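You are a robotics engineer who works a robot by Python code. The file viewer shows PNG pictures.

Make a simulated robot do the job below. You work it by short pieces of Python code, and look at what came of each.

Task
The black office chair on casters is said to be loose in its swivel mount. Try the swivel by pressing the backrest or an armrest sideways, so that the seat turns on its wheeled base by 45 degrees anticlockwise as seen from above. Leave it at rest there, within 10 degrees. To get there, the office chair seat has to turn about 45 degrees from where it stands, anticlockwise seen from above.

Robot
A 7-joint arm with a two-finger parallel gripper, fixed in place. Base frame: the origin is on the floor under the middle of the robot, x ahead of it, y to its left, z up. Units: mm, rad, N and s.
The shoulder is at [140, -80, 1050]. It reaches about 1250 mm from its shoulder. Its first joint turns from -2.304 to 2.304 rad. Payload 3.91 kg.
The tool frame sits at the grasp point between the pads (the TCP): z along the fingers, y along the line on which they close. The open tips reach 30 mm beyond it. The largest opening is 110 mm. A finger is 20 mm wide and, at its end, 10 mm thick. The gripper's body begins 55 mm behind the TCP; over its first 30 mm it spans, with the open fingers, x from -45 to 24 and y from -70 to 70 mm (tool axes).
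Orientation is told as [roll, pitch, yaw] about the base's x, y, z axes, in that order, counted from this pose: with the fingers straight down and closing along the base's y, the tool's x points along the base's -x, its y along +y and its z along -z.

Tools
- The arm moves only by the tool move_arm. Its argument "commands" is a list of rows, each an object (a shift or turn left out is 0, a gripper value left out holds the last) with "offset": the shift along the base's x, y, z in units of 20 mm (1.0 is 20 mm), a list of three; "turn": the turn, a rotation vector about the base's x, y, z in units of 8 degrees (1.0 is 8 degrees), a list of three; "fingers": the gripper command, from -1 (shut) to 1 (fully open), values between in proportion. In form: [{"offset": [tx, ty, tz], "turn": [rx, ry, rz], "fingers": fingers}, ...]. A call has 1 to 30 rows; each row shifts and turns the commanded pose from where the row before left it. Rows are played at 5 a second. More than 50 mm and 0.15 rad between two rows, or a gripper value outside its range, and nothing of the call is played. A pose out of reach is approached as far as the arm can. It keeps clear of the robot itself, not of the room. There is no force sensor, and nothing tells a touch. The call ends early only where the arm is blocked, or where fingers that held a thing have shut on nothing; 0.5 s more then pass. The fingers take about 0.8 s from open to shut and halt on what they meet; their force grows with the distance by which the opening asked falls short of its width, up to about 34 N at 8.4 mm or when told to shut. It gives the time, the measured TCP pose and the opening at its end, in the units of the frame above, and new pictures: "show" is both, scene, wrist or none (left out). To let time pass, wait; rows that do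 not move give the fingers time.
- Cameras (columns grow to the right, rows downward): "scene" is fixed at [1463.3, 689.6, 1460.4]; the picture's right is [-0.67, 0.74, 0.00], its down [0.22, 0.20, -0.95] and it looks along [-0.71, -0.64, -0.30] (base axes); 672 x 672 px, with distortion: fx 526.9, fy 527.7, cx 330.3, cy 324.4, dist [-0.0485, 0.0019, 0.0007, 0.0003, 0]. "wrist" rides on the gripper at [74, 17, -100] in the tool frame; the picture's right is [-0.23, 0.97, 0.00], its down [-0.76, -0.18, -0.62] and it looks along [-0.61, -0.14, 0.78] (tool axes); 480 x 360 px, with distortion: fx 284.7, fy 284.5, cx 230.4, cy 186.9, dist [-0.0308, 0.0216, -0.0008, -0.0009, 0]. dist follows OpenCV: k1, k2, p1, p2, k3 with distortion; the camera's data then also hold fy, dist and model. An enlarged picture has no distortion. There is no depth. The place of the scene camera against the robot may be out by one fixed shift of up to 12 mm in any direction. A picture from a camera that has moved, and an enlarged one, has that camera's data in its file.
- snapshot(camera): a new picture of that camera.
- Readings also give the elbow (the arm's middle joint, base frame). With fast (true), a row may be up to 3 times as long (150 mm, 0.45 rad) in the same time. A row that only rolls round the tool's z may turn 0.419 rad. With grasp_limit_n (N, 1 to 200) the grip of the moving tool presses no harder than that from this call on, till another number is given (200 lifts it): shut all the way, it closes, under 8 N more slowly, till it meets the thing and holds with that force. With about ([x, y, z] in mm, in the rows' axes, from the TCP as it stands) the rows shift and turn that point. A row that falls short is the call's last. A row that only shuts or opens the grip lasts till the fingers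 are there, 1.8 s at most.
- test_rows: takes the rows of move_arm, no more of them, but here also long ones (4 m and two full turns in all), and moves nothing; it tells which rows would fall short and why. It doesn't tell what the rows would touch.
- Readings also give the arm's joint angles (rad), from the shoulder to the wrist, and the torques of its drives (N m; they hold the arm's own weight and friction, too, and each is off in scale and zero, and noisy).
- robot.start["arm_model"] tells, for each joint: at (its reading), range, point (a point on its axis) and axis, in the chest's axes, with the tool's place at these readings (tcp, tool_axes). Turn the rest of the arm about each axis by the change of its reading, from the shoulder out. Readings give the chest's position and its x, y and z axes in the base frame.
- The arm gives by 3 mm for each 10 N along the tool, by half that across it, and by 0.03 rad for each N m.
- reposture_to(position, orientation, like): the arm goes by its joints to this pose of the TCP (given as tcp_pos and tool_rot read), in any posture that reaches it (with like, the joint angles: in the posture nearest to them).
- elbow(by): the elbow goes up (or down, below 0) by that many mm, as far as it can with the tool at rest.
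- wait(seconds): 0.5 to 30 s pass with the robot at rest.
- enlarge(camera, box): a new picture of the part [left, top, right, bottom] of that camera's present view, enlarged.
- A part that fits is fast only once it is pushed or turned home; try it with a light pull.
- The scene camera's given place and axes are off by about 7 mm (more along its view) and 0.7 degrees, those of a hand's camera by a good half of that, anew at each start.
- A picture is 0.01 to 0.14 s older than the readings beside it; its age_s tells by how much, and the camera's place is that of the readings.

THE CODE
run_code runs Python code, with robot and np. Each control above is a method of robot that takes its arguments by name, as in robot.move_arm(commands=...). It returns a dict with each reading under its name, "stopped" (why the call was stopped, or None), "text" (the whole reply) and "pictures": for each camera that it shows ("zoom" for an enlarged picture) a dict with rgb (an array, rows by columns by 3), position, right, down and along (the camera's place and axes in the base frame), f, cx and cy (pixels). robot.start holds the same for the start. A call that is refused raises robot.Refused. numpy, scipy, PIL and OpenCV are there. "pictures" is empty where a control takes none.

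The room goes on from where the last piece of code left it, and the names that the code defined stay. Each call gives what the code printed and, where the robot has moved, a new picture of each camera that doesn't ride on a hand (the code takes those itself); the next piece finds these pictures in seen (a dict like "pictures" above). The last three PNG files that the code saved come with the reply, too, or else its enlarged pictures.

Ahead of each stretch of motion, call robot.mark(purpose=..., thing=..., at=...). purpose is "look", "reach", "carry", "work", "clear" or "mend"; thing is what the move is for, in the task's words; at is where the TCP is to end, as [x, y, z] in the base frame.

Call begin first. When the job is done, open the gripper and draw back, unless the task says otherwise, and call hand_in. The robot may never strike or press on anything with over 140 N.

Request:
begin()

```text
The code runs in /workdir/runs/start0.
time_s: 0.0
tcp_pos: [620.0, 186.5, 1566.4]
tool_rot: [-0.002, -0.001, 0.001]
finger_gap: 110.0
joint angles: [-0.508, 0.075, 0.0, 1.206, 0.0, 1.861, 0.508]
joint torques: [0.06, -28.03, 1.37, -14.48, 0.05, -0.1, 0.09]
elbow: [214.6, -40.0, 1583.3]
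chest position: [139.6, -0.2, 1049.4]
chest axes: [[1.0, -0.0002, 0.0], [0.0002, 1.0, 0.0], [0.0, 0.0, 1.0]]
at 0 s; pictures: scene
```

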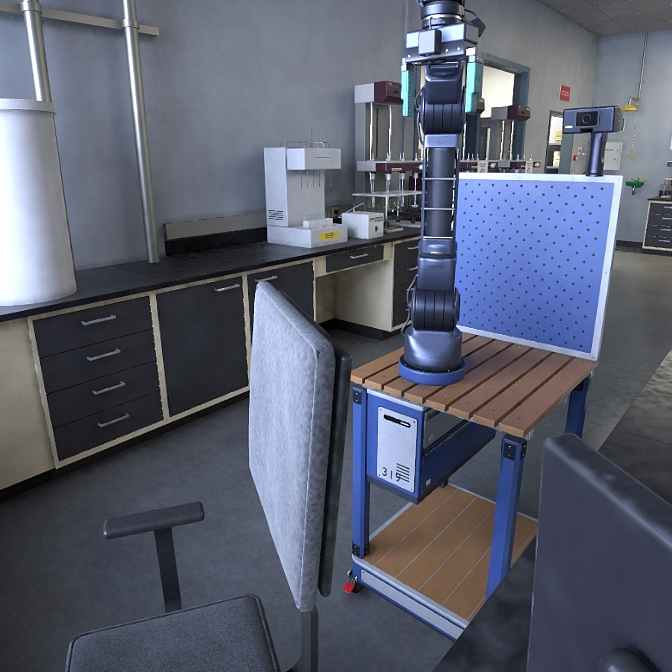

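```python
from PIL import Image
import json
print(robot.start.keys())
print(robot.start['arm_model'])
s=robot.snapshot(camera='scene'); w=robot.snapshot(camera='wrist')
for k,v in w['pictures']['wrist'].items():
    if k!='rgb': print(k,v)
for k,v in s['pictures']['scene'].items():
    if k!='rgb': print(k,v)
S0=s['pictures']['scene']; W0=w['pictures']['wrist']
Image.fromarray(W0['rgb']).resize((960,720),Image.LANCZOS).save('w0.png')
Image.fromarray(S0['rgb']).resize((1344,1344),Image.LANCZOS).save('s0.png')
```

```text
dict_keys(['stopped', 'text', 'time_s', 'tcp_pos', 'tool_rot', 'finger_gap', 'joint angles', 'joint torques', 'elbow', 'chest position', 'chest axes', 'pictures', 'arm_model'])
{'at': [-0.50737, 0.07418, 0.0, 1.20567, -0.00017, 1.86139, 0.50737], 'range': [[-2.25147, 2.25147], [-1.46608, 2.05949], [-2.56563, 2.56563], [0.03491, 2.56563], [-2.86234, 2.86234], [-2.00713, 2.00713], [-3.00197, 3.00197]], 'point': [[0.0, -80.0, -169.8], [0.0, -80.0, 0.2], [10.5, -74.1, 162.0], [73.8, -38.9, 536.2], [196.4, 29.3, 624.7], [480.6, 187.3, 722.0], [480.7, 187.3, 652.0]], 'axis': [[0.0, 0.0, -1.0], [-0.4859, 0.874, 0.0], [0.0648, 0.0361, 0.9972], [-0.486, 0.874, 0.0], [0.8373, 0.4656, 0.2867], [-0.4859, 0.874, -0.0002], [0.0003, 0.0, -1.0]], 'slides': [False, False, False, False, False, False, False], 'tcp': [480.7, 187.3, 517.0], 'tool_axes': [[-1.0, -0.0001, -0.0003], [-0.0001, 1.0, 0.0], [0.0003, 0.0, -1.0]]}
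position [ 548.7  204.1 1665.4]
right [ 2.261e-01  9.741e-01 -2.000e-04]
down [ 0.7617 -0.1767  0.6233]
along [ 0.6072 -0.1411 -0.782 ]
f 284.7
cx 230.4
cy 186.9
fy 284.5
dist [-0.0308  0.0216 -0.0008 -0.0009  0.    ]
model radial
age_s 0.118
position [1463.3  689.6 1460.4]
right [-0.6683  0.7439  0.    ]
down [ 0.2244  0.2016 -0.9534]
along [-0.7092 -0.6372 -0.3017]
f 526.9
cx 330.3
cy 324.4
fy 527.7
dist [-0.0485  0.0019  0.0007  0.0003  0.    ]
model radial
age_s 0.121
at 0 s; pictures: w0.png, s0.png
```

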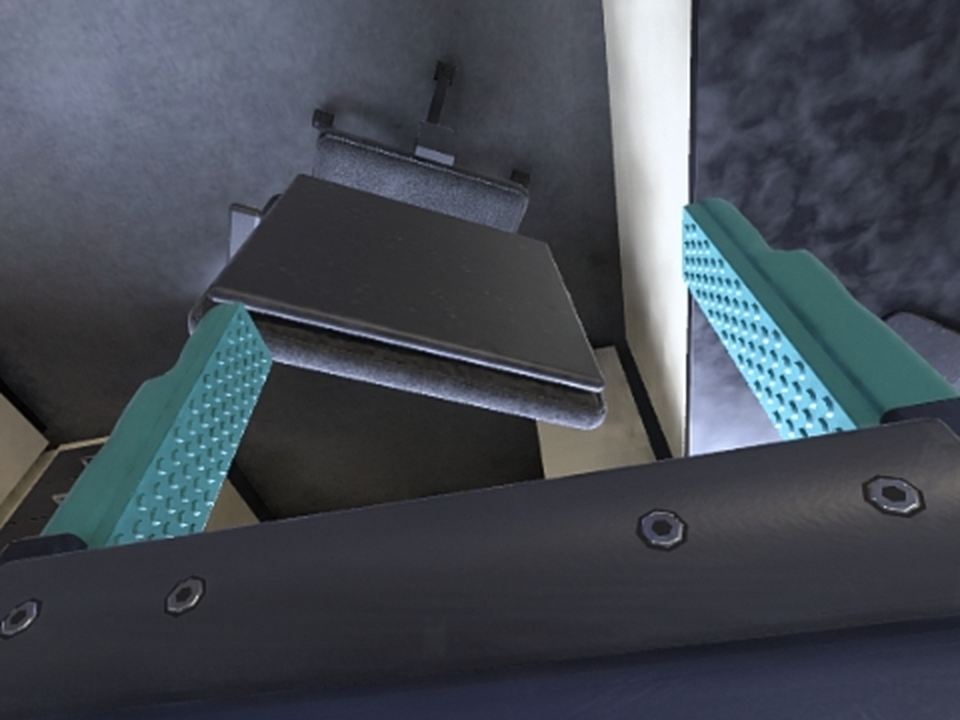

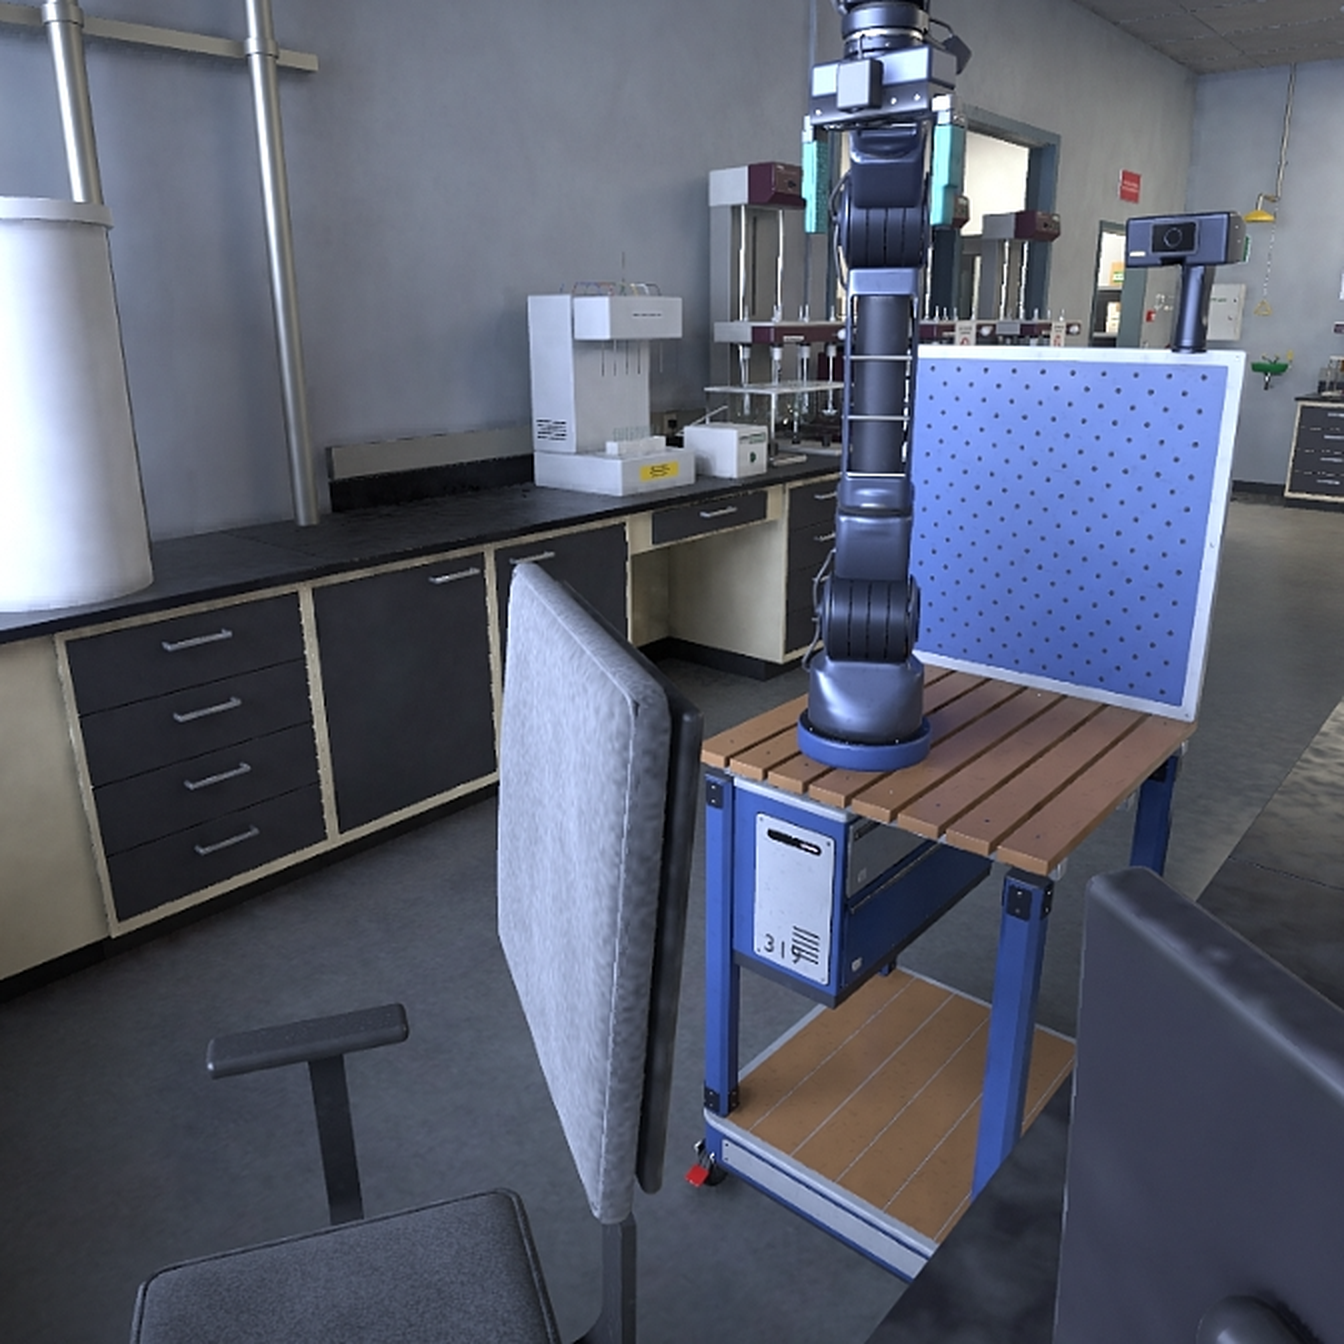

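```python
import cv2
def ray(P,u,v):
    K=np.array([[P['f'],0,P['cx']],[0,P.get('fy',P['f']),P['cy']],[0,0,1]],float)
    d=np.array(P.get('dist',np.zeros(5)),float) if P.get('dist',None) is not None else np.zeros(5)
    x,y=cv2.undistortPoints(np.array([[[u,v]]],float),K,d)[0,0]
    r=np.array(P['right'])*x+np.array(P['down'])*y+np.array(P['along'])
    return np.array(P['position'],float),r/np.linalg.norm(r)
def proj(P,X):
    X=np.atleast_2d(np.array(X,float))-np.array(P['position'])
    c=np.stack([X@np.array(P['right']),X@np.array(P['down']),X@np.array(P['along'])],1)
    K=np.array([[P['f'],0,P['cx']],[0,P.get('fy',P['f']),P['cy']],[0,0,1]],float)
    d=np.array(P.get('dist',np.zeros(5)),float) if P.get('dist',None) is not None else np.zeros(5)
    return cv2.projectPoints(c,np.zeros(3),np.zeros(3),K,d)[0][:,0]
def atz(P,u,v,z):
    o,r=ray(P,u,v); return o+r*(z-o[2])/r[2]
def tri(*obs):
    A=np.zeros((3,3));b=np.zeros(3);R=[]
    for P,u,v in obs:
        o,r=ray(P,u,v);M=np.eye(3)-np.outer(r,r);A+=M;b+=M@o;R.append((o,M))
    X=np.linalg.solve(A,b)
    return X.round(1),[round(float(np.linalg.norm(M@(X-o))),1) for o,M in R]
def gam(a,g=0.6): return (255*(a/255.)**g).astype(np.uint8)
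z1=robot.enlarge(camera='wrist',box=[80,15,320,225])['pictures']['zoom']
z2=robot.enlarge(camera='wrist',box=[145,15,285,125])['pictures']['zoom']
z3=robot.enlarge(camera='scene',box=[40,270,400,672])['pictures']['zoom']
for n,z in (('z1',z1),('z2',z2),('z3',z3)):
    print({k:v for k,v in z.items() if k!='rgb'},z['rgb'].shape)
    Image.fromarray(gam(z['rgb'])).save(n+'.png')
```

```text
{'position': array([ 548.7,  204.1, 1665.4]), 'right': array([ 2.261e-01,  9.741e-01, -2.000e-04]), 'down': array([ 0.7617, -0.1767,  0.6233]), 'along': array([ 0.6072, -0.1411, -0.782 ]), 'f': 481.3, 'cx': 291.4, 'cy': 293.3, 'age_s': 0.118} (358, 480, 3)
{'position': array([ 548.7,  204.1, 1665.4]), 'right': array([ 2.261e-01,  9.741e-01, -2.000e-04]), 'down': array([ 0.7617, -0.1767,  0.6233]), 'along': array([ 0.6072, -0.1411, -0.782 ]), 'f': 916.2, 'cx': 289.4, 'cy': 557.9, 'age_s': 0.118} (358, 480, 3)
{'position': array([1463.3,  689.6, 1460.4]), 'right': array([-0.6683,  0.7439,  0.    ]), 'down': array([ 0.2244,  0.2016, -0.9534]), 'along': array([-0.7092, -0.6372, -0.3017]), 'f': 852.6, 'cx': 522.2, 'cy': 89.5, 'age_s': 0.121} (672, 672, 3)
at 0 s; pictures: z1.png, z2.png, z3.png
```

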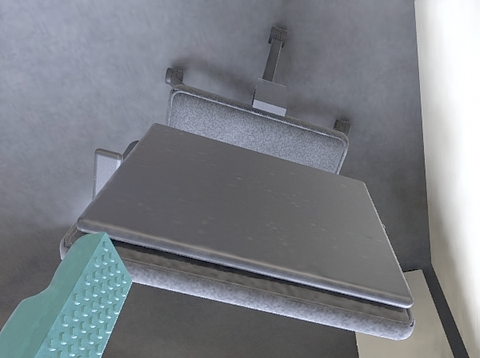

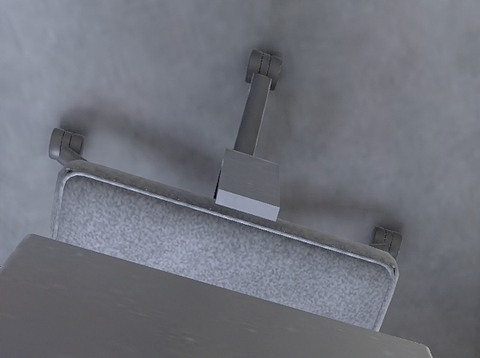

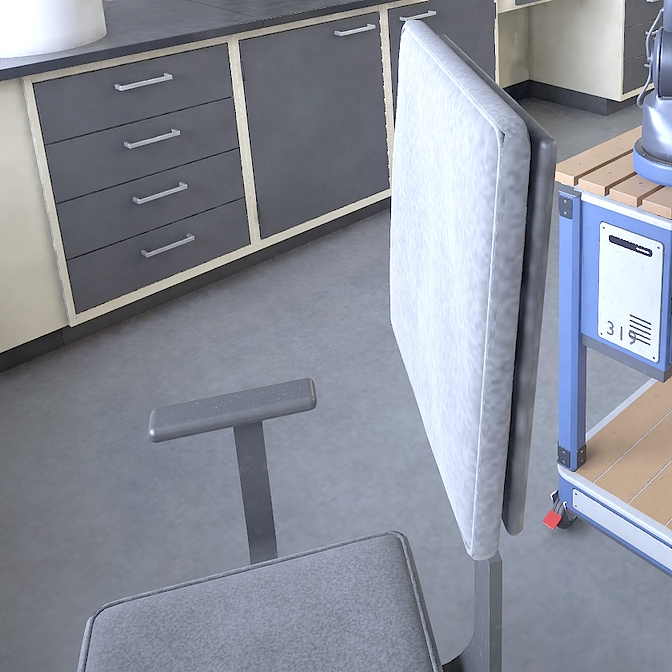

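```python
h=lambda U,V:((U+.5)/2-.5,(V+.5)/2-.5)
print('shell top +y',tri((W0,*h(603,388)),(S0,*h(700,712))))
print('shell bot +y',tri((W0,*h(547,243)),(S0,*h(657,1190))))
print('shell top -y',tri((W0,*h(209,297)),(S0,*h(562,583))))
print('cush top +y',tri((W0,*h(600,425)),(S0,*h(640,700))))
print('cush top -y',tri((W0,*h(190,325)),(S0,*h(517,568))))
print('seat rear -y',tri((W0,*h(322,133)),(S0,*h(512,1191))))
print('arm rear -y',tri((W0,*h(231,205)),(S0,*h(402,1005))))
for n,p in (('c1',(265,66)),('c2',(66,143)),('c3',(387,240))):
    print(n,atz(z2,*p,30))
for n,p in (('tip',(262,76)),('root',(244,152))):
    print(n,atz(z2,*p,80))
print('bench edge',[atz(W0,*h(*p),z).round() for p in ((694,0),(690,450)) for z in (750,900)])
print('bench foot',[atz(W0,*h(*p),0).round() for p in ((603,0),(625,340))])
def big(P,box,k,name,g=0.6):
    im=Image.fromarray(gam(P['rgb'],g)).crop(box); im.resize((im.width*k,im.height*k),Image.LANCZOS).save(name)
z4=robot.enlarge(camera='scene',box=[240,270,360,390])['pictures']['zoom']
z5=robot.enlarge(camera='scene',box=[230,552,350,672])['pictures']['zoom']
Image.fromarray(gam(z4['rgb'])).save('z4.png');Image.fromarray(gam(z5['rgb'])).save('z5.png')
big(z2,(0,0,480,358),2,'z2b.png')
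```

```text
shell top +y (array([ 954.1,  264.2, 1207.4]), [2.4, 2.4])
shell bot +y (array([979.2, 248.5, 806.9]), [1.3, 1.3])
shell top -y (array([ 759.1,  -83.5, 1204.8]), [4.8, 4.8])
cush top +y (array([ 995.3,  252.5, 1222.7]), [1.5, 1.5])
cush top -y (array([ 783.2, -116.6, 1215.2]), [1.8, 1.8])
seat rear -y (array([ 815.6, -153.4,  417.4]), [6.6, 6.6])
arm rear -y (array([ 850.7, -304.5,  639.6]), [4.4, 4.4])
c1 [830.23245776  98.39698035  30.        ]
c2 [ 867.00848208 -254.76516613   30.        ]
c3 [1149.90834955  243.38183871   30.        ]
tip [834.11667891  93.68914869  80.        ]
root [936.07761383  37.65840179  80.        ]
bench edge [array([698., 494., 750.]), array([673., 447., 900.]), array([1598.,  504.,  750.]), array([1426.,  455.,  900.])]
bench foot [array([770., 512.,   0.]), array([1821.,  510.,    0.])]
at 0 s; pictures: z4.png, z5.png, z2b.png
```

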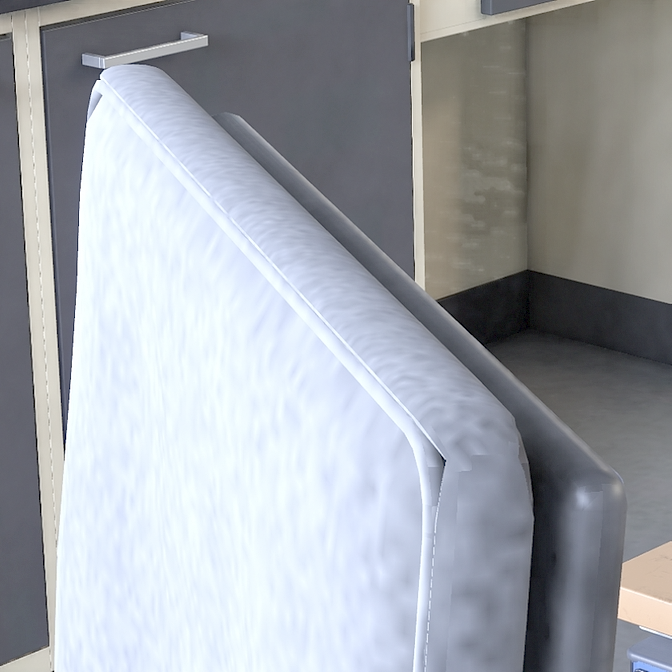

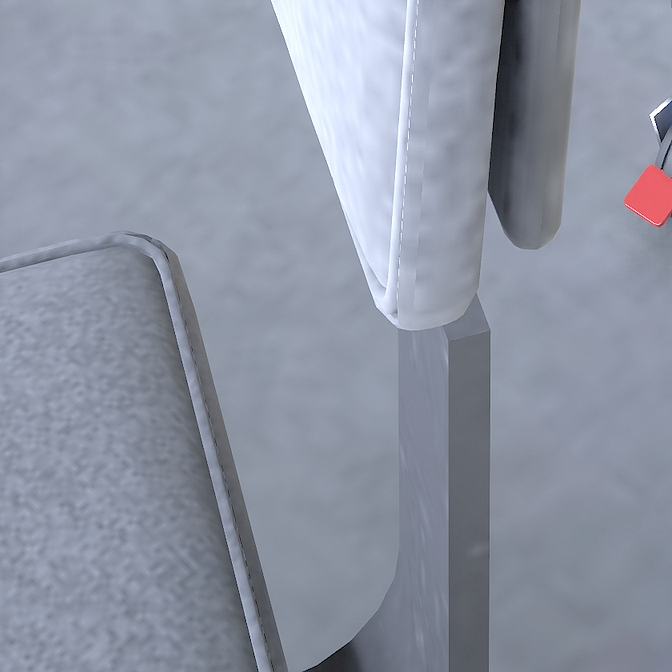

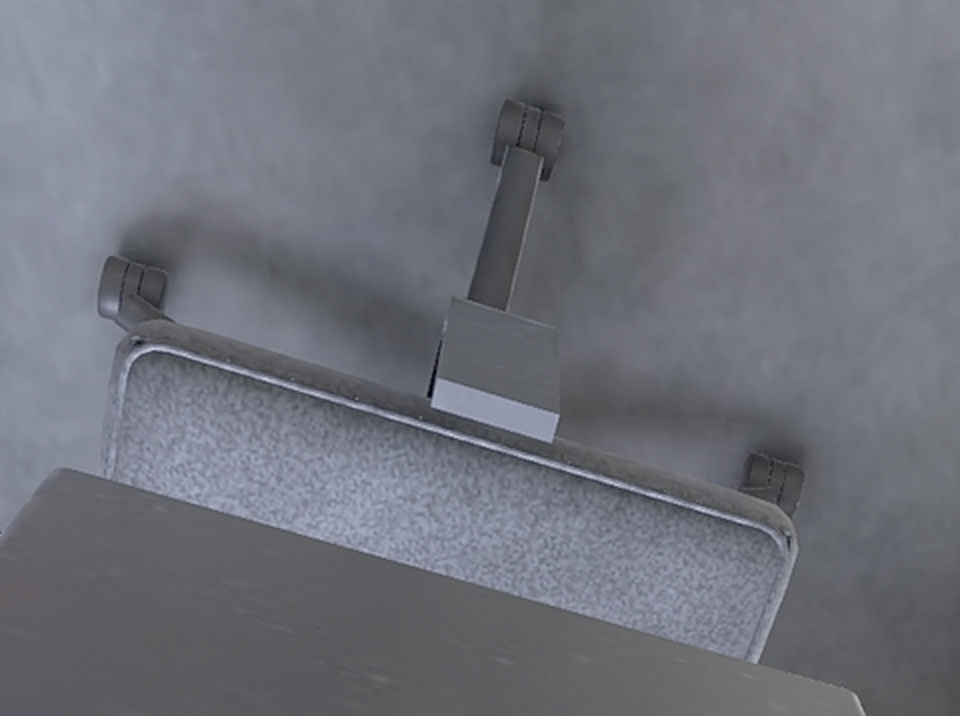

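```python
tips=[(525,150),(123,305),(779,495)]
for z in (60,80,100):
    T=np.array([atz(z2,*h(*p),z)[:2] for p in tips])
    # regular pentagon fit
    zc=T[:,0]+1j*T[:,1]; A=np.stack([np.ones(3),np.exp(1j*np.radians([0,72,-72]))],1)
    sol,res,_,_=np.linalg.lstsq(A,zc,rcond=None)
    print(z,T.round(),sol[0].round(),abs(sol[1]).round(),np.degrees(np.angle(sol[1])).round(1),np.sqrt(res))
print('seat corner',tri((z2,*h(138,342)),(z5,150,240)))
for z in (420,440,460):
    a=atz(z2,*h(138,342),z);b=atz(z2,*h(787,537),z);c=atz(z5,150,240,z);d=atz(z3,93,612,z)
    print(z,a.round(),b.round(),c.round(),d.round(),'ctr',((a+b)/2+(d-c)/2).round(),np.degrees(np.arctan2(*(b-a)[1::-1])),np.degrees(np.arctan2(*(d-c)[1::-1])))
print('shell far top',tri((z1,79,224),(z4,230,115)),'near',tri((z1,412,303),(z4,610,480)))
print('cush near front top',tri((z1,412,326),(z4,443,459)))
for z in (1100,1150,1200,1250,1300): print('monitor corner if z',z,atz(S0,*h(1090,880),z).round())
print('mon base',atz(W0,*h(890,315),900).round(), 'bench edge scene',[atz(S0,*h(*p),900).round() for p in ((870,1340),(1070,1085))])
z6=robot.enlarge(camera='wrist',box=[250,160,330,220])['pictures']['zoom'];big(z6,(0,0,480,358),2,'z6.png')
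z7=robot.enlarge(camera='wrist',box=[80,120,160,180])['pictures']['zoom'];big(z7,(0,0,480,358),2,'z7.png')
z8=robot.enlarge(camera='scene',box=[380,0,510,130])['pictures']['zoom'];big(z8,(0,0,672,672),1,'z8.png',0.8)
print(proj(z8,[[620,186.5+55,1536.4],[620,186.5-55,1536.4],[630,186.5+55,1536.4],[630,186.5-55,1536.4]]))
```

```text
60 [[ 836.   93.]
 [ 873. -259.]
 [1152.  244.]] (1096-53j) 302.0 150.9 [4.89967545]
80 [[ 833.   94.]
 [ 869. -254.]
 [1145.  244.]] (1089-50j) 298.0 150.9 [4.83863552]
100 [[ 829.   96.]
 [ 865. -248.]
 [1137.  243.]] (1082-47j) 294.0 150.9 [4.77759558]
seat corner (array([ 819.9, -148.6,  423. ]), [5.6, 5.6])
420 [ 824. -155.  420.] [1047.  236.  420.] [ 816. -145.  420.] [1187. -353.  420.] ctr [1121.  -63.  420.] 60.216456124903665 -29.354528846854816
440 [ 819. -149.  440.] [1039.  236.  440.] [ 829. -129.  440.] [1192. -333.  440.] ctr [1111.  -59.  440.] 60.21645612490365 -29.354528846854837
460 [ 815. -143.  460.] [1031.  235.  460.] [ 841. -113.  460.] [1198. -313.  460.] ctr [1101.  -54.  460.] 60.216456124903644 -29.354528846854823
shell far top (array([ 757.2,  -81.8, 1204.8]), [2.3, 2.3]) near (array([ 953.2,  264. , 1206.4]), [0.8, 0.8])
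cush near front top (array([ 990.2,  254.1, 1215.9]), [7.5, 7.5])
monitor corner if z 1100 [ 806.  488. 1100.]
monitor corner if z 1150 [ 897.  516. 1150.]
monitor corner if z 1200 [ 988.  544. 1200.]
monitor corner if z 1250 [1079.  572. 1250.]
monitor corner if z 1300 [1171.  600. 1300.]
mon base [1180.  764.  900.] bench edge scene [array([1049.,  480.,  900.]), array([761., 482., 900.])]
[[452.62947883 574.38869494]
 [173.16136945 592.43043516]
 [438.12917308 572.39875611]
 [157.6156319  590.73002751]]
at 0 s; pictures: z6.png, z7.png, z8.png
```

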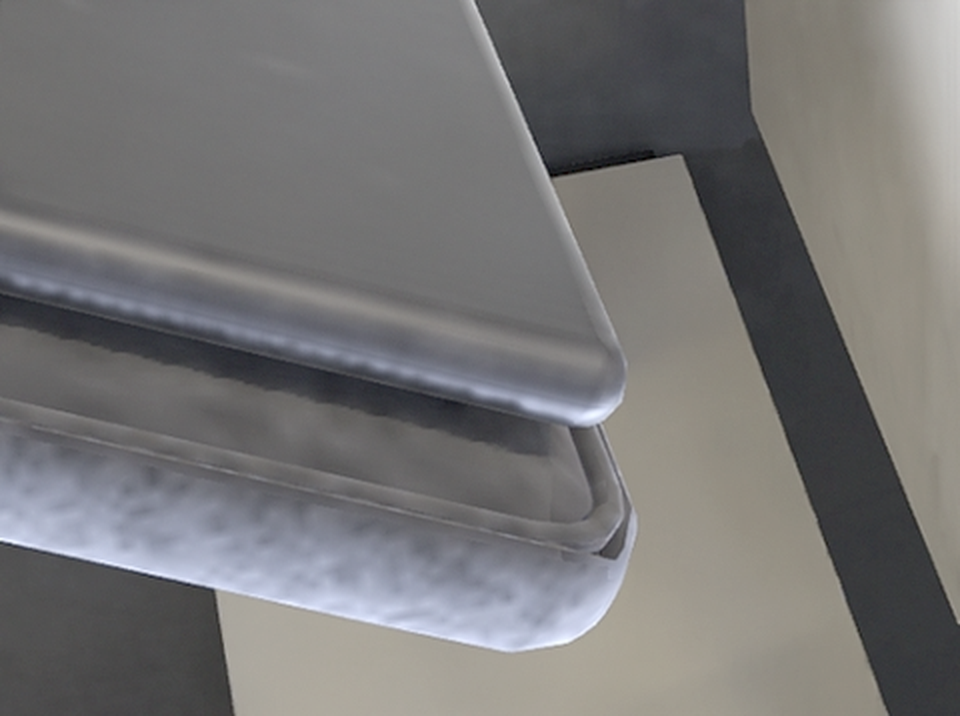

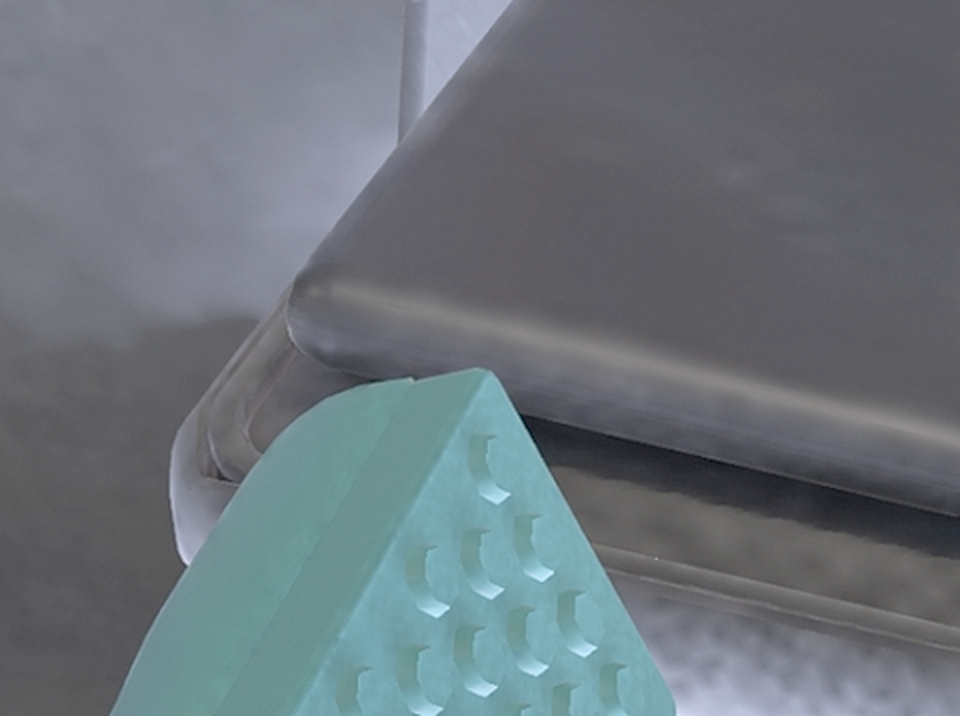

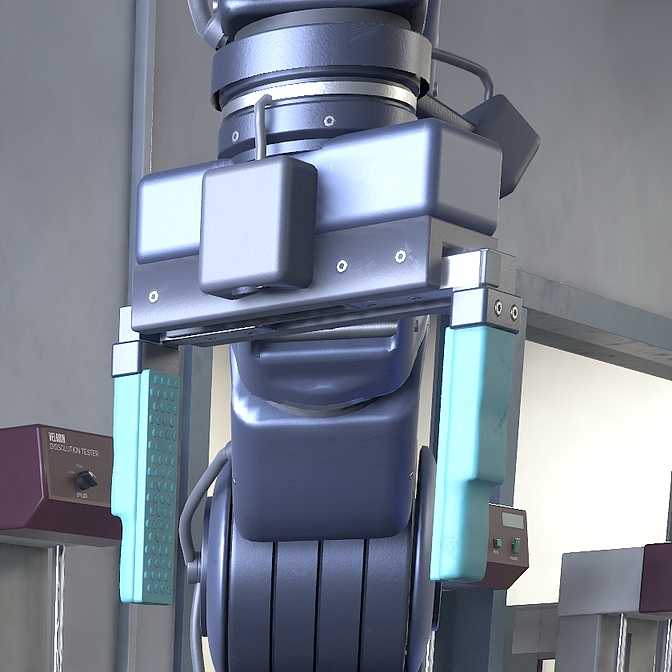

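```python
from scipy.spatial.transform import Rotation as Rot, Slerp
C=np.array([1101.,-50.]); TH0=-29.4
def cw(f,l,z,d=0,C_=None,th=None):
    c=C if C_ is None else C_
    t=np.radians((TH0 if th is None else th)+d)
    return np.array([c[0]+f*np.cos(t)-l*np.sin(t),c[1]+f*np.sin(t)+l*np.cos(t),z])
def wc(X,d=0):
    t=np.radians(TH0+d);x,y=X[0]-C[0],X[1]-C[1]
    return np.array([x*np.cos(t)+y*np.sin(t),-x*np.sin(t)+y*np.cos(t),X[2]]).round(1)
def ori(d,p=10): return Rot.from_euler('xyz',[0,-p,TH0+d],degrees=True)
def pose(r): return np.array(r['tcp_pos'],float),Rot.from_euler('xyz',r['tool_rot'])
def mkrows(p,R,poses,fing=None):
    rows=[]
    for i,(q,Q) in enumerate(poses):
        row={'offset':((q-p)/20).tolist(),'turn':(np.degrees((Q*R.inv()).as_rotvec())/8).tolist()}
        if fing is not None: row['fingers']=float(fing[i] if hasattr(fing,'__len__') else fing)
        rows.append(row);p,R=q,Q
    return rows
def prof(n,a=3,b=4):
    v=np.minimum(1,np.minimum((np.arange(n)+1)/(a+1),(n-np.arange(n))/(b+1)));return np.cumsum(v)/v.sum()
def bez(P,R0,R1,n,a=3,b=4):
    from math import comb
    t=np.linspace(0,1,400);m=len(P)-1
    B=sum(comb(m,i)*np.outer(t**i*(1-t)**(m-i),P[i]) for i in range(m+1))
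    L=np.r_[0,np.cumsum(np.linalg.norm(np.diff(B,axis=0),axis=1))];L/=L[-1]
    sl=Slerp([0,1],Rot.concatenate([R0,R1]))
    return [(np.array([np.interp(u,L,B[:,k]) for k in range(3)]),sl(min(u,1))) for u in prof(n,a,b)]
p0,R0=pose(robot.start)
pre=cw(-259,256,1190)
app=bez([p0,cw(-350,265,1340),pre],R0,ori(0),17)
rows=mkrows(p0,R0,app,-1)
print(pre,max(np.linalg.norm(r['offset'])*20 for r in rows))
print([wc(q) for q,_ in app[-6:]])
arc=[(cw(-259,228,1190,d),ori(d)) for d in range(0,50,5)]
print(robot.test_rows(commands=mkrows(p0,R0,app+arc,-1))['text'])
```

```text
[1001.02698385  300.17480783 1190.        ] 41.565468969431166
[array([-325.3,  231.8, 1291.6]), array([-303.2,  245.4, 1259.1]), array([-285.4,  252.9, 1232.1]), array([-272.1,  255.8, 1211.2]), array([-263.3,  256.3, 1197.1]), array([-259.,  256., 1190.])]
every row is in reach
at 0 s; pictures: scene
```

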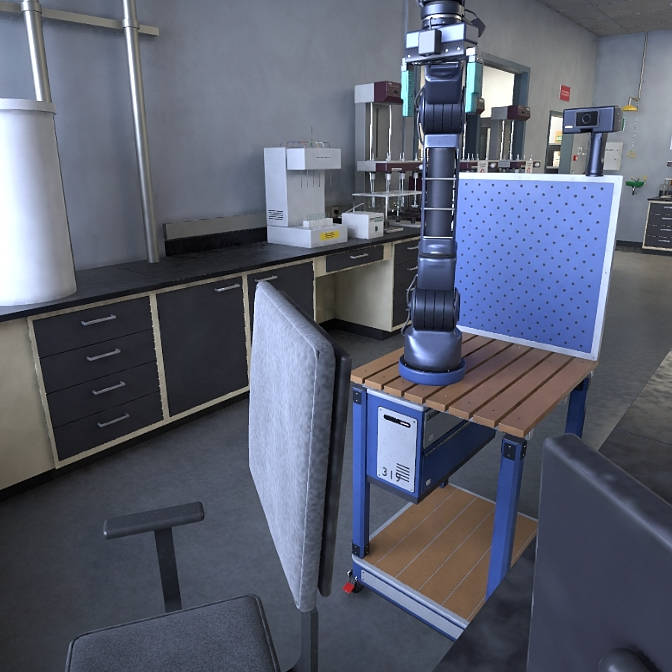

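```python
robot.mark(purpose='reach',thing='backrest of the office chair',at=pre.round().tolist())
r1=robot.move_arm(commands=rows,show='both')
print(r1['text'])
W1=r1['pictures']['wrist'];S1=r1['pictures']['scene']
big(W1,(0,0,480,360),2,'w1.png',0.7)
z9=robot.enlarge(camera='scene',box=[240,250,420,430])['pictures']['zoom'];big(z9,(0,0,672,672),1,'z9.png',0.8)
```

```text
time_s: 3.9
tcp_pos: [1003.1, 301.7, 1190.3]
tool_rot: [-0.001, -0.172, -0.513]
finger_gap: 0.0
joint angles: [-0.489, 0.806, -0.098, 0.853, -0.068, 1.382, 0.946]
joint torques: [0.32, -68.9, 0.15, -15.56, -0.3, -0.24, 0.04]
elbow: [513.9, 111.9, 1393.8]
joints allow a turn about the tool's z of: [2.269, -4.189]
chest position: [139.7, -0.2, 1049.4]
chest axes: [[1.0, -0.0002, -0.0001], [0.0002, 1.0, 0.0], [0.0001, 0.0, 1.0]]
at 4 s; pictures: scene, w1.png, z9.png
```

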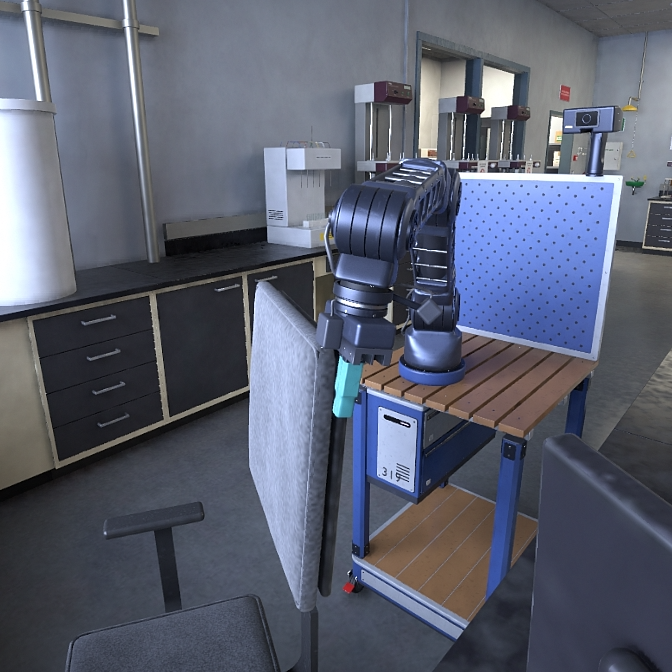

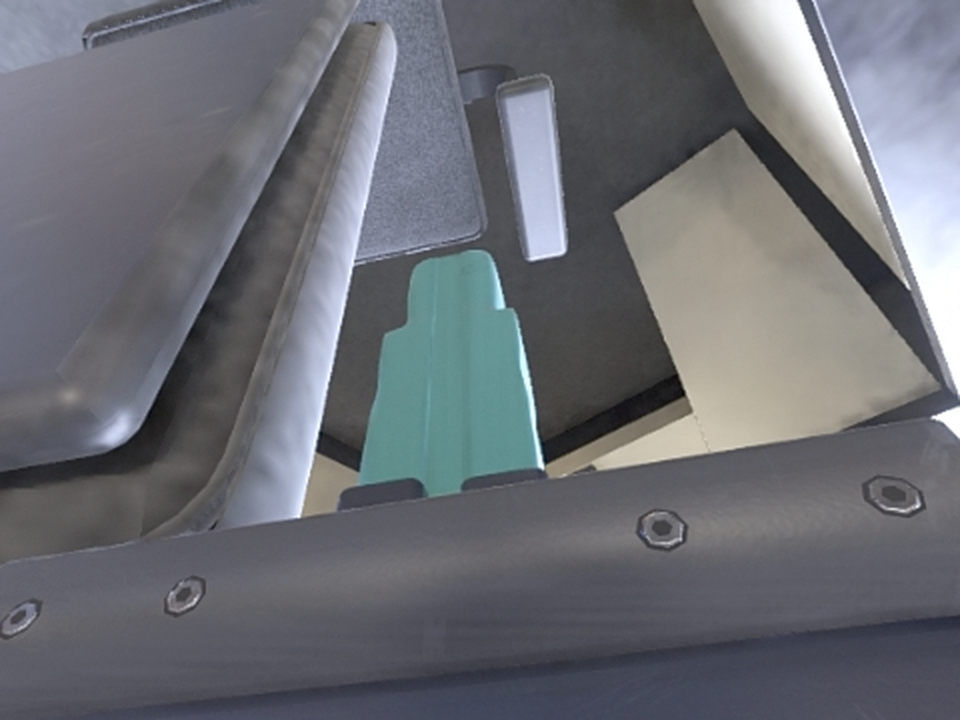

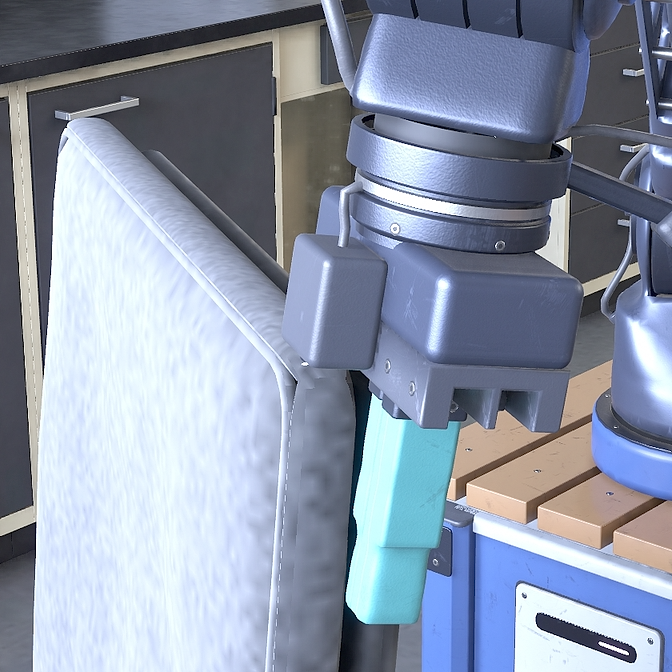

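```python
print('tcp',wc(r1['tcp_pos']))
X,e=tri((W1,*h(213,527)),(z6,*h(607,548)));print('rear piping corner',wc(X),e)
X,e=tri((W1,*h(105,425)),(z6,*h(605,395)),(z4,600,482));print('shell corner',wc(X),e)
X,e=tri((W1,*h(372,22)),(z5,470,305));print('cush bottom rear',wc(X),e)
def atl(P,u,v,l,d=0):
    o,r=ray(P,u,v);a=wc(o,d);b=wc(o+1000*r,d);return (a+(b-a)*(l-a[1])/(b[1]-a[1])).round(1)
for l in (205,212): print(l,'front piping',atl(z9,288,430,l),'rear silhouette',atl(z9,354,430,l))
p1,R1=pose(r1);Rt=R1.as_matrix()@np.diag([-1,1,-1])
print('finger tip px',proj(z9,[p1+Rt@np.array(v) for v in ([10,10,30],[-10,10,30],[-10,-10,30])]))
for z in (425,440):print('seat',wc(atz(W1,*h(88,36),z)),wc(atz(W1,*h(484,236),z)))
X,e=tri((W1,*h(88,36)),(z2,*h(138,342)),(z5,150,240));print(wc(X),e)
```

```text
tcp [-257.9  258.3 1190.3]
rear piping corner [-259.1  206.4 1222.8] [0.5, 0.5]
shell corner [-281.7  197.4 1208.6] [4.3, 0.8, 4.1]
cush bottom rear [-226.8  199.1  790.6] [4.6, 4.6]
205 front piping [-237.6  205.  1199.5] rear silhouette [-262.3  205.  1196.3]
212 front piping [-235.4  212.  1202.5] rear silhouette [-259.9  212.  1199.3]
finger tip px [[416.56800896 600.89240846]
 [361.09583459 600.29062149]
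 [341.65400383 574.72986035]]
seat [-201.2 -231.7  425. ] [237.5 216.  425. ]
seat [-203.8 -222.8  440. ] [227.2 217.  440. ]
[-198.4 -226.2  424.8] [5.8, 6.2, 6.7]
at 4 s; pictures: none, as the robot has not moved
```

```python
FC,LC,ZC=-249,225,1190
path=[(p1,0),(cw(-250,238,ZC),0)]+[(cw(FC,LC,ZC,d),d) for d in np.arange(0,28.01,1)]
def along(path,n,a,b):
    P=np.array([q for q,_ in path]);D=np.array([d for _,d in path],float)
    L=np.r_[0,np.cumsum(np.linalg.norm(np.diff(P,axis=0),axis=1))];L/=L[-1]
    return [(np.array([np.interp(u,L,P[:,k]) for k in range(3)]),ori(np.interp(u,L,D))) for u in prof(n,a,b)]
ps=along(path,26,3,6)
rows=mkrows(p1,R1,ps)
robot.mark(purpose='work',thing='backrest of the office chair',at=ps[-1][0].round().tolist())
r2=robot.move_arm(commands=rows,show='both')
print(r2['text'],ps[-1][0])
W2=r2['pictures']['wrist'];S2=r2['pictures']['scene']
big(W2,(0,0,480,360),2,'w2.png',0.7);big(S2,(0,200,500,672),2,'s2.png',0.7)
```

```text
time_s: 9.4
tcp_pos: [857.7, 180.2, 1189.8]
tool_rot: [-0.001, -0.178, -0.026]
finger_gap: 0.0
joint angles: [-0.361, 0.393, 0.007, 1.553, -0.082, 1.033, 0.428]
joint torques: [3.08, -48.24, -0.14, -15.26, -0.64, -0.41, 0.12]
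elbow: [373.4, 10.2, 1534.0]
joints allow a turn about the tool's z of: [3.316, -4.014]
chest position: [139.6, -0.2, 1049.4]
chest axes: [[1.0, -0.0002, 0.0], [0.0002, 1.0, -0.0001], [0.0, 0.0001, 1.0]] [ 857.57156913  181.01644756 1190.        ]
at 9 s; pictures: scene, w2.png, s2.png
```

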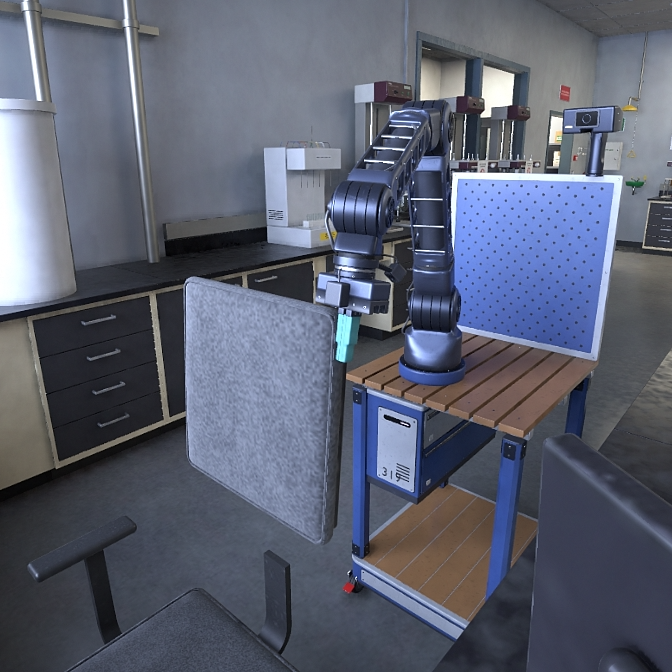

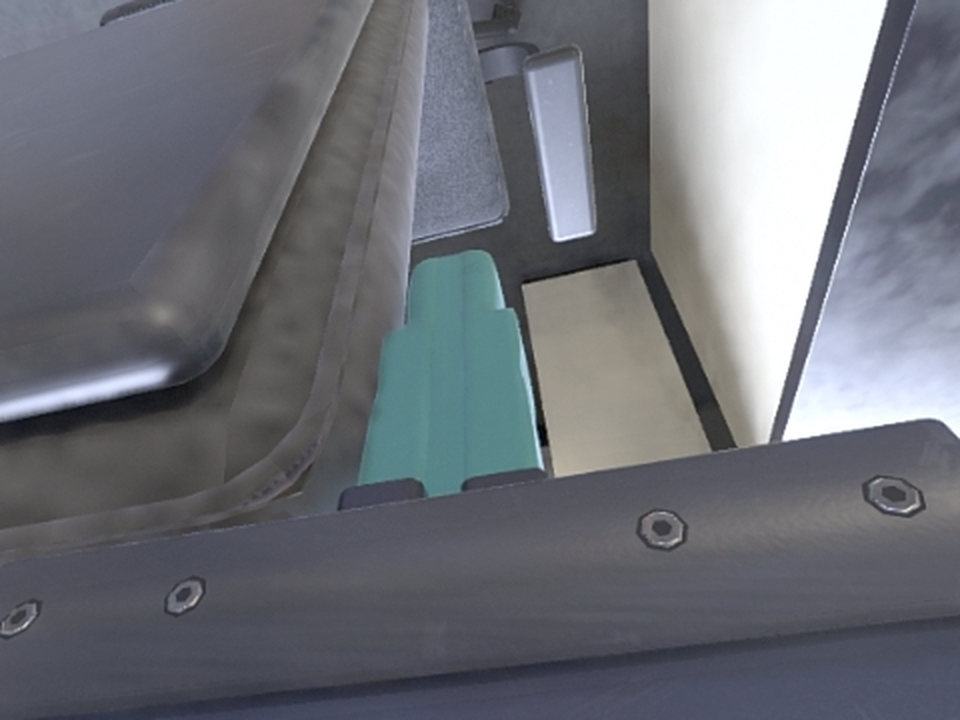

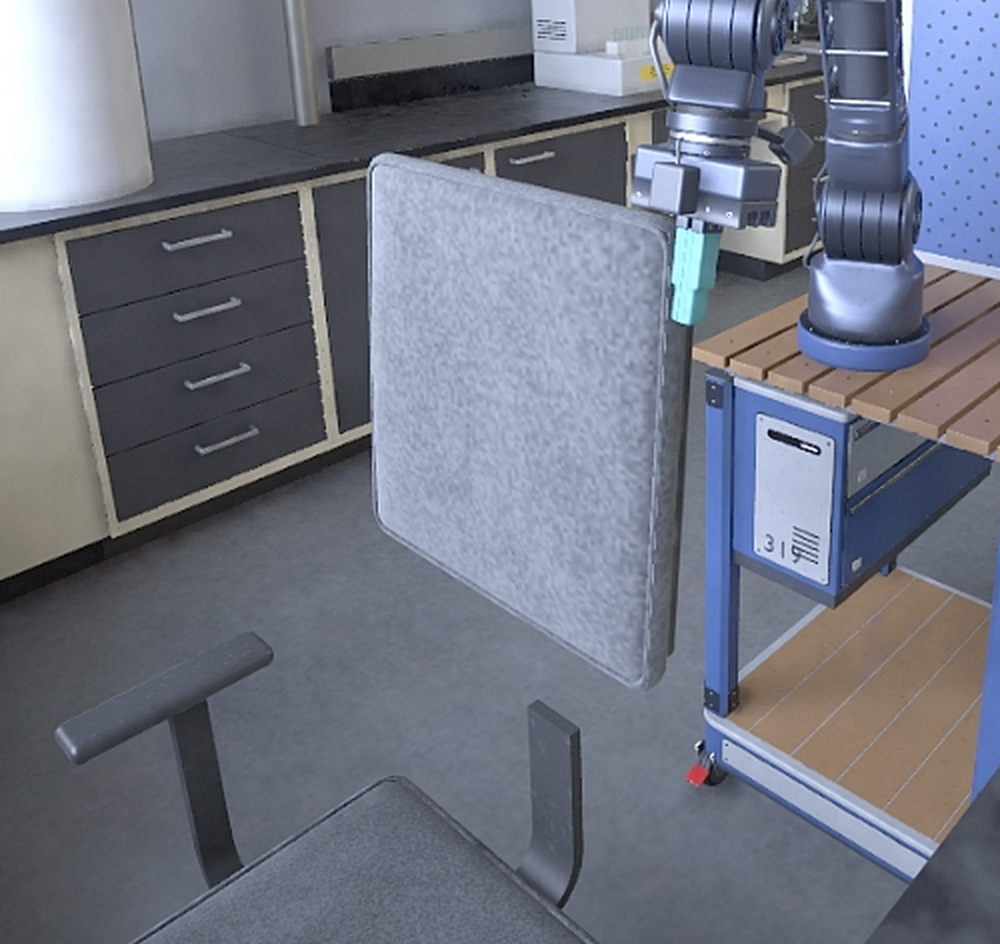

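```python
print('leg tip now',atz(W2,*h(512,27),80).round(),'was [1145 244]; caster',atz(W2,*h(505,18),30).round(),'was [1150 243]')
ang=lambda a,b:np.degrees(np.arctan2(b[1]-a[1],b[0]-a[0]))
s=lambda U,V:(h(U,V)[0],h(U,V)[1]+200)
print('seat side',ang(atz(S2,*s(380,782),425),atz(S2,*s(135,940),425))-TH0)
print('seat rear',ang(atz(S2,*s(410,784),425),atz(S2,*s(590,940),425))-90-TH0)
print('top',ang(atz(S2,*s(380,163),1218),atz(S2,*s(660,231),1218))-90-TH0)
print('seat corner',wc(atz(S2,*s(394,779),425),28),'was',wc(atz(z5,150,240,425)))
print('seat front-left',wc(atz(W2,*h(507,219),425),28),'was',wc(atz(W1,*h(484,236),425)))
z10=robot.enlarge(camera='scene',box=[290,270,400,380])['pictures']['zoom'];big(z10,(0,0,672,672),1,'z10.png',0.8)
z11=robot.enlarge(camera='wrist',box=[220,0,300,60])['pictures']['zoom'];big(z11,(0,0,480,358),2,'z11.png',0.55)
```

```text
leg tip now [1155.  250.   80.] was [1145 244]; caster [1152.  242.   30.] was [1150 243]
seat side 28.582657411064787
seat rear 29.602548912858758
top 30.933887120719298
seat corner [-188.5 -219.9  425. ] was [-200.5 -217.4  425. ]
seat front-left [228.4 227.6 425. ] was [237.5 216.  425. ]
at 9 s; pictures: z10.png, z11.png
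```

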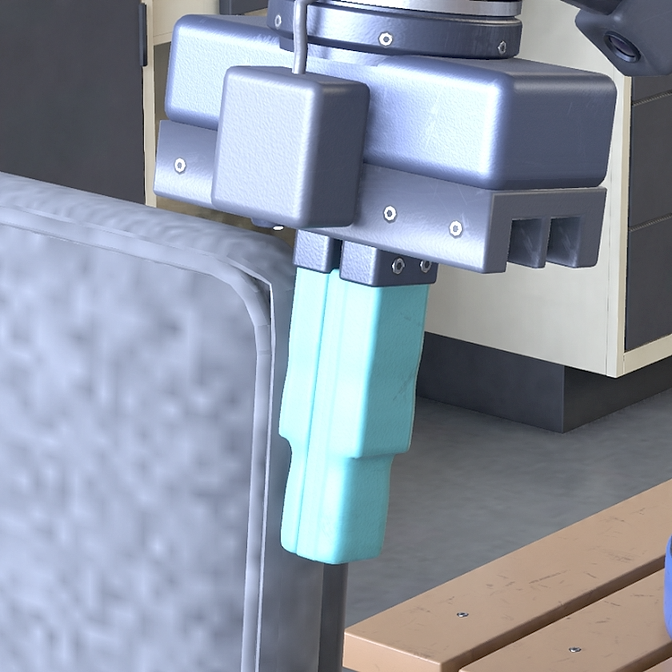

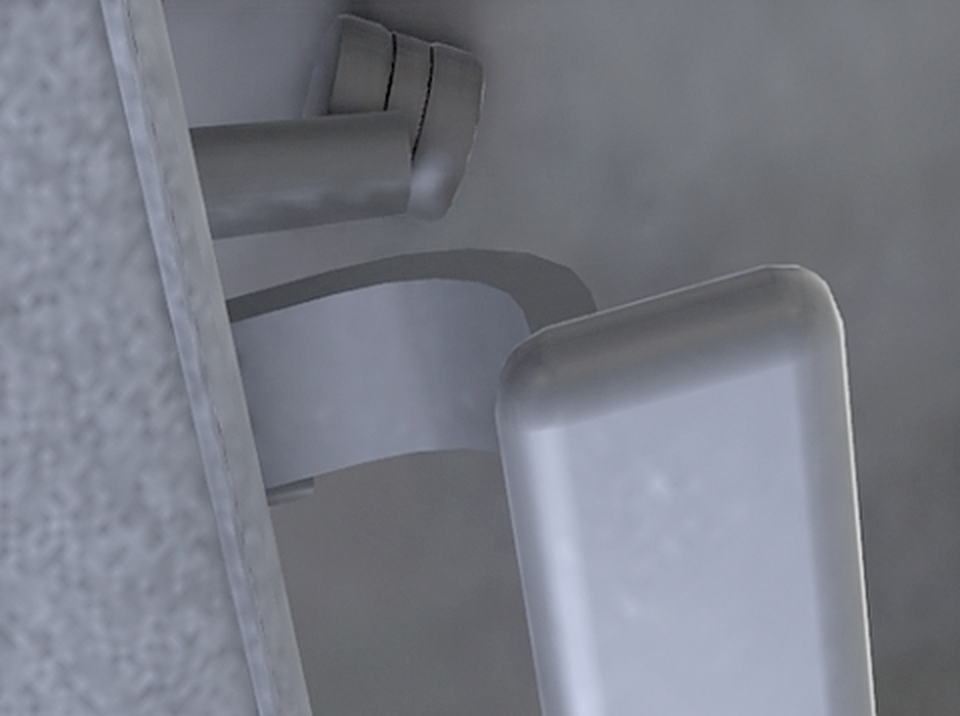

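```python
p2,R2=pose(r2)
path=[(p2,28)]+[(cw(FC,LC,ZC,d),d) for d in np.linspace(29,43.6,16)]
ps=along(path,15,2,6)
robot.mark(purpose='work',thing='backrest of the office chair',at=ps[-1][0].round().tolist())
r3=robot.move_arm(commands=mkrows(p2,R2,ps),show='both')
print(r3['text'],ps[-1][0])
W3=r3['pictures']['wrist'];S3=r3['pictures']['scene']
big(W3,(0,0,480,360),2,'w3.png',0.7);big(S3,(0,200,500,672),2,'s3.png',0.7)
```

```text
time_s: 12.7
tcp_pos: [802.9, 108.2, 1189.3]
tool_rot: [0.003, -0.177, 0.243]
finger_gap: 0.0
joint angles: [-0.232, 0.258, 0.054, 1.749, -0.023, 0.96, 0.051]
joint torques: [1.77, -41.41, 0.86, -15.84, -0.21, -0.26, 0.09]
elbow: [315.8, -37.0, 1561.4]
joints allow a turn about the tool's z of: [3.142, -3.84]
chest position: [139.7, -0.2, 1049.4]
chest axes: [[1.0, -0.0002, -0.0001], [0.0002, 1.0, 0.0], [0.0001, 0.0, 1.0]] [ 804.41394605  107.04366464 1190.        ]
at 13 s; pictures: scene, w3.png, s3.png
```

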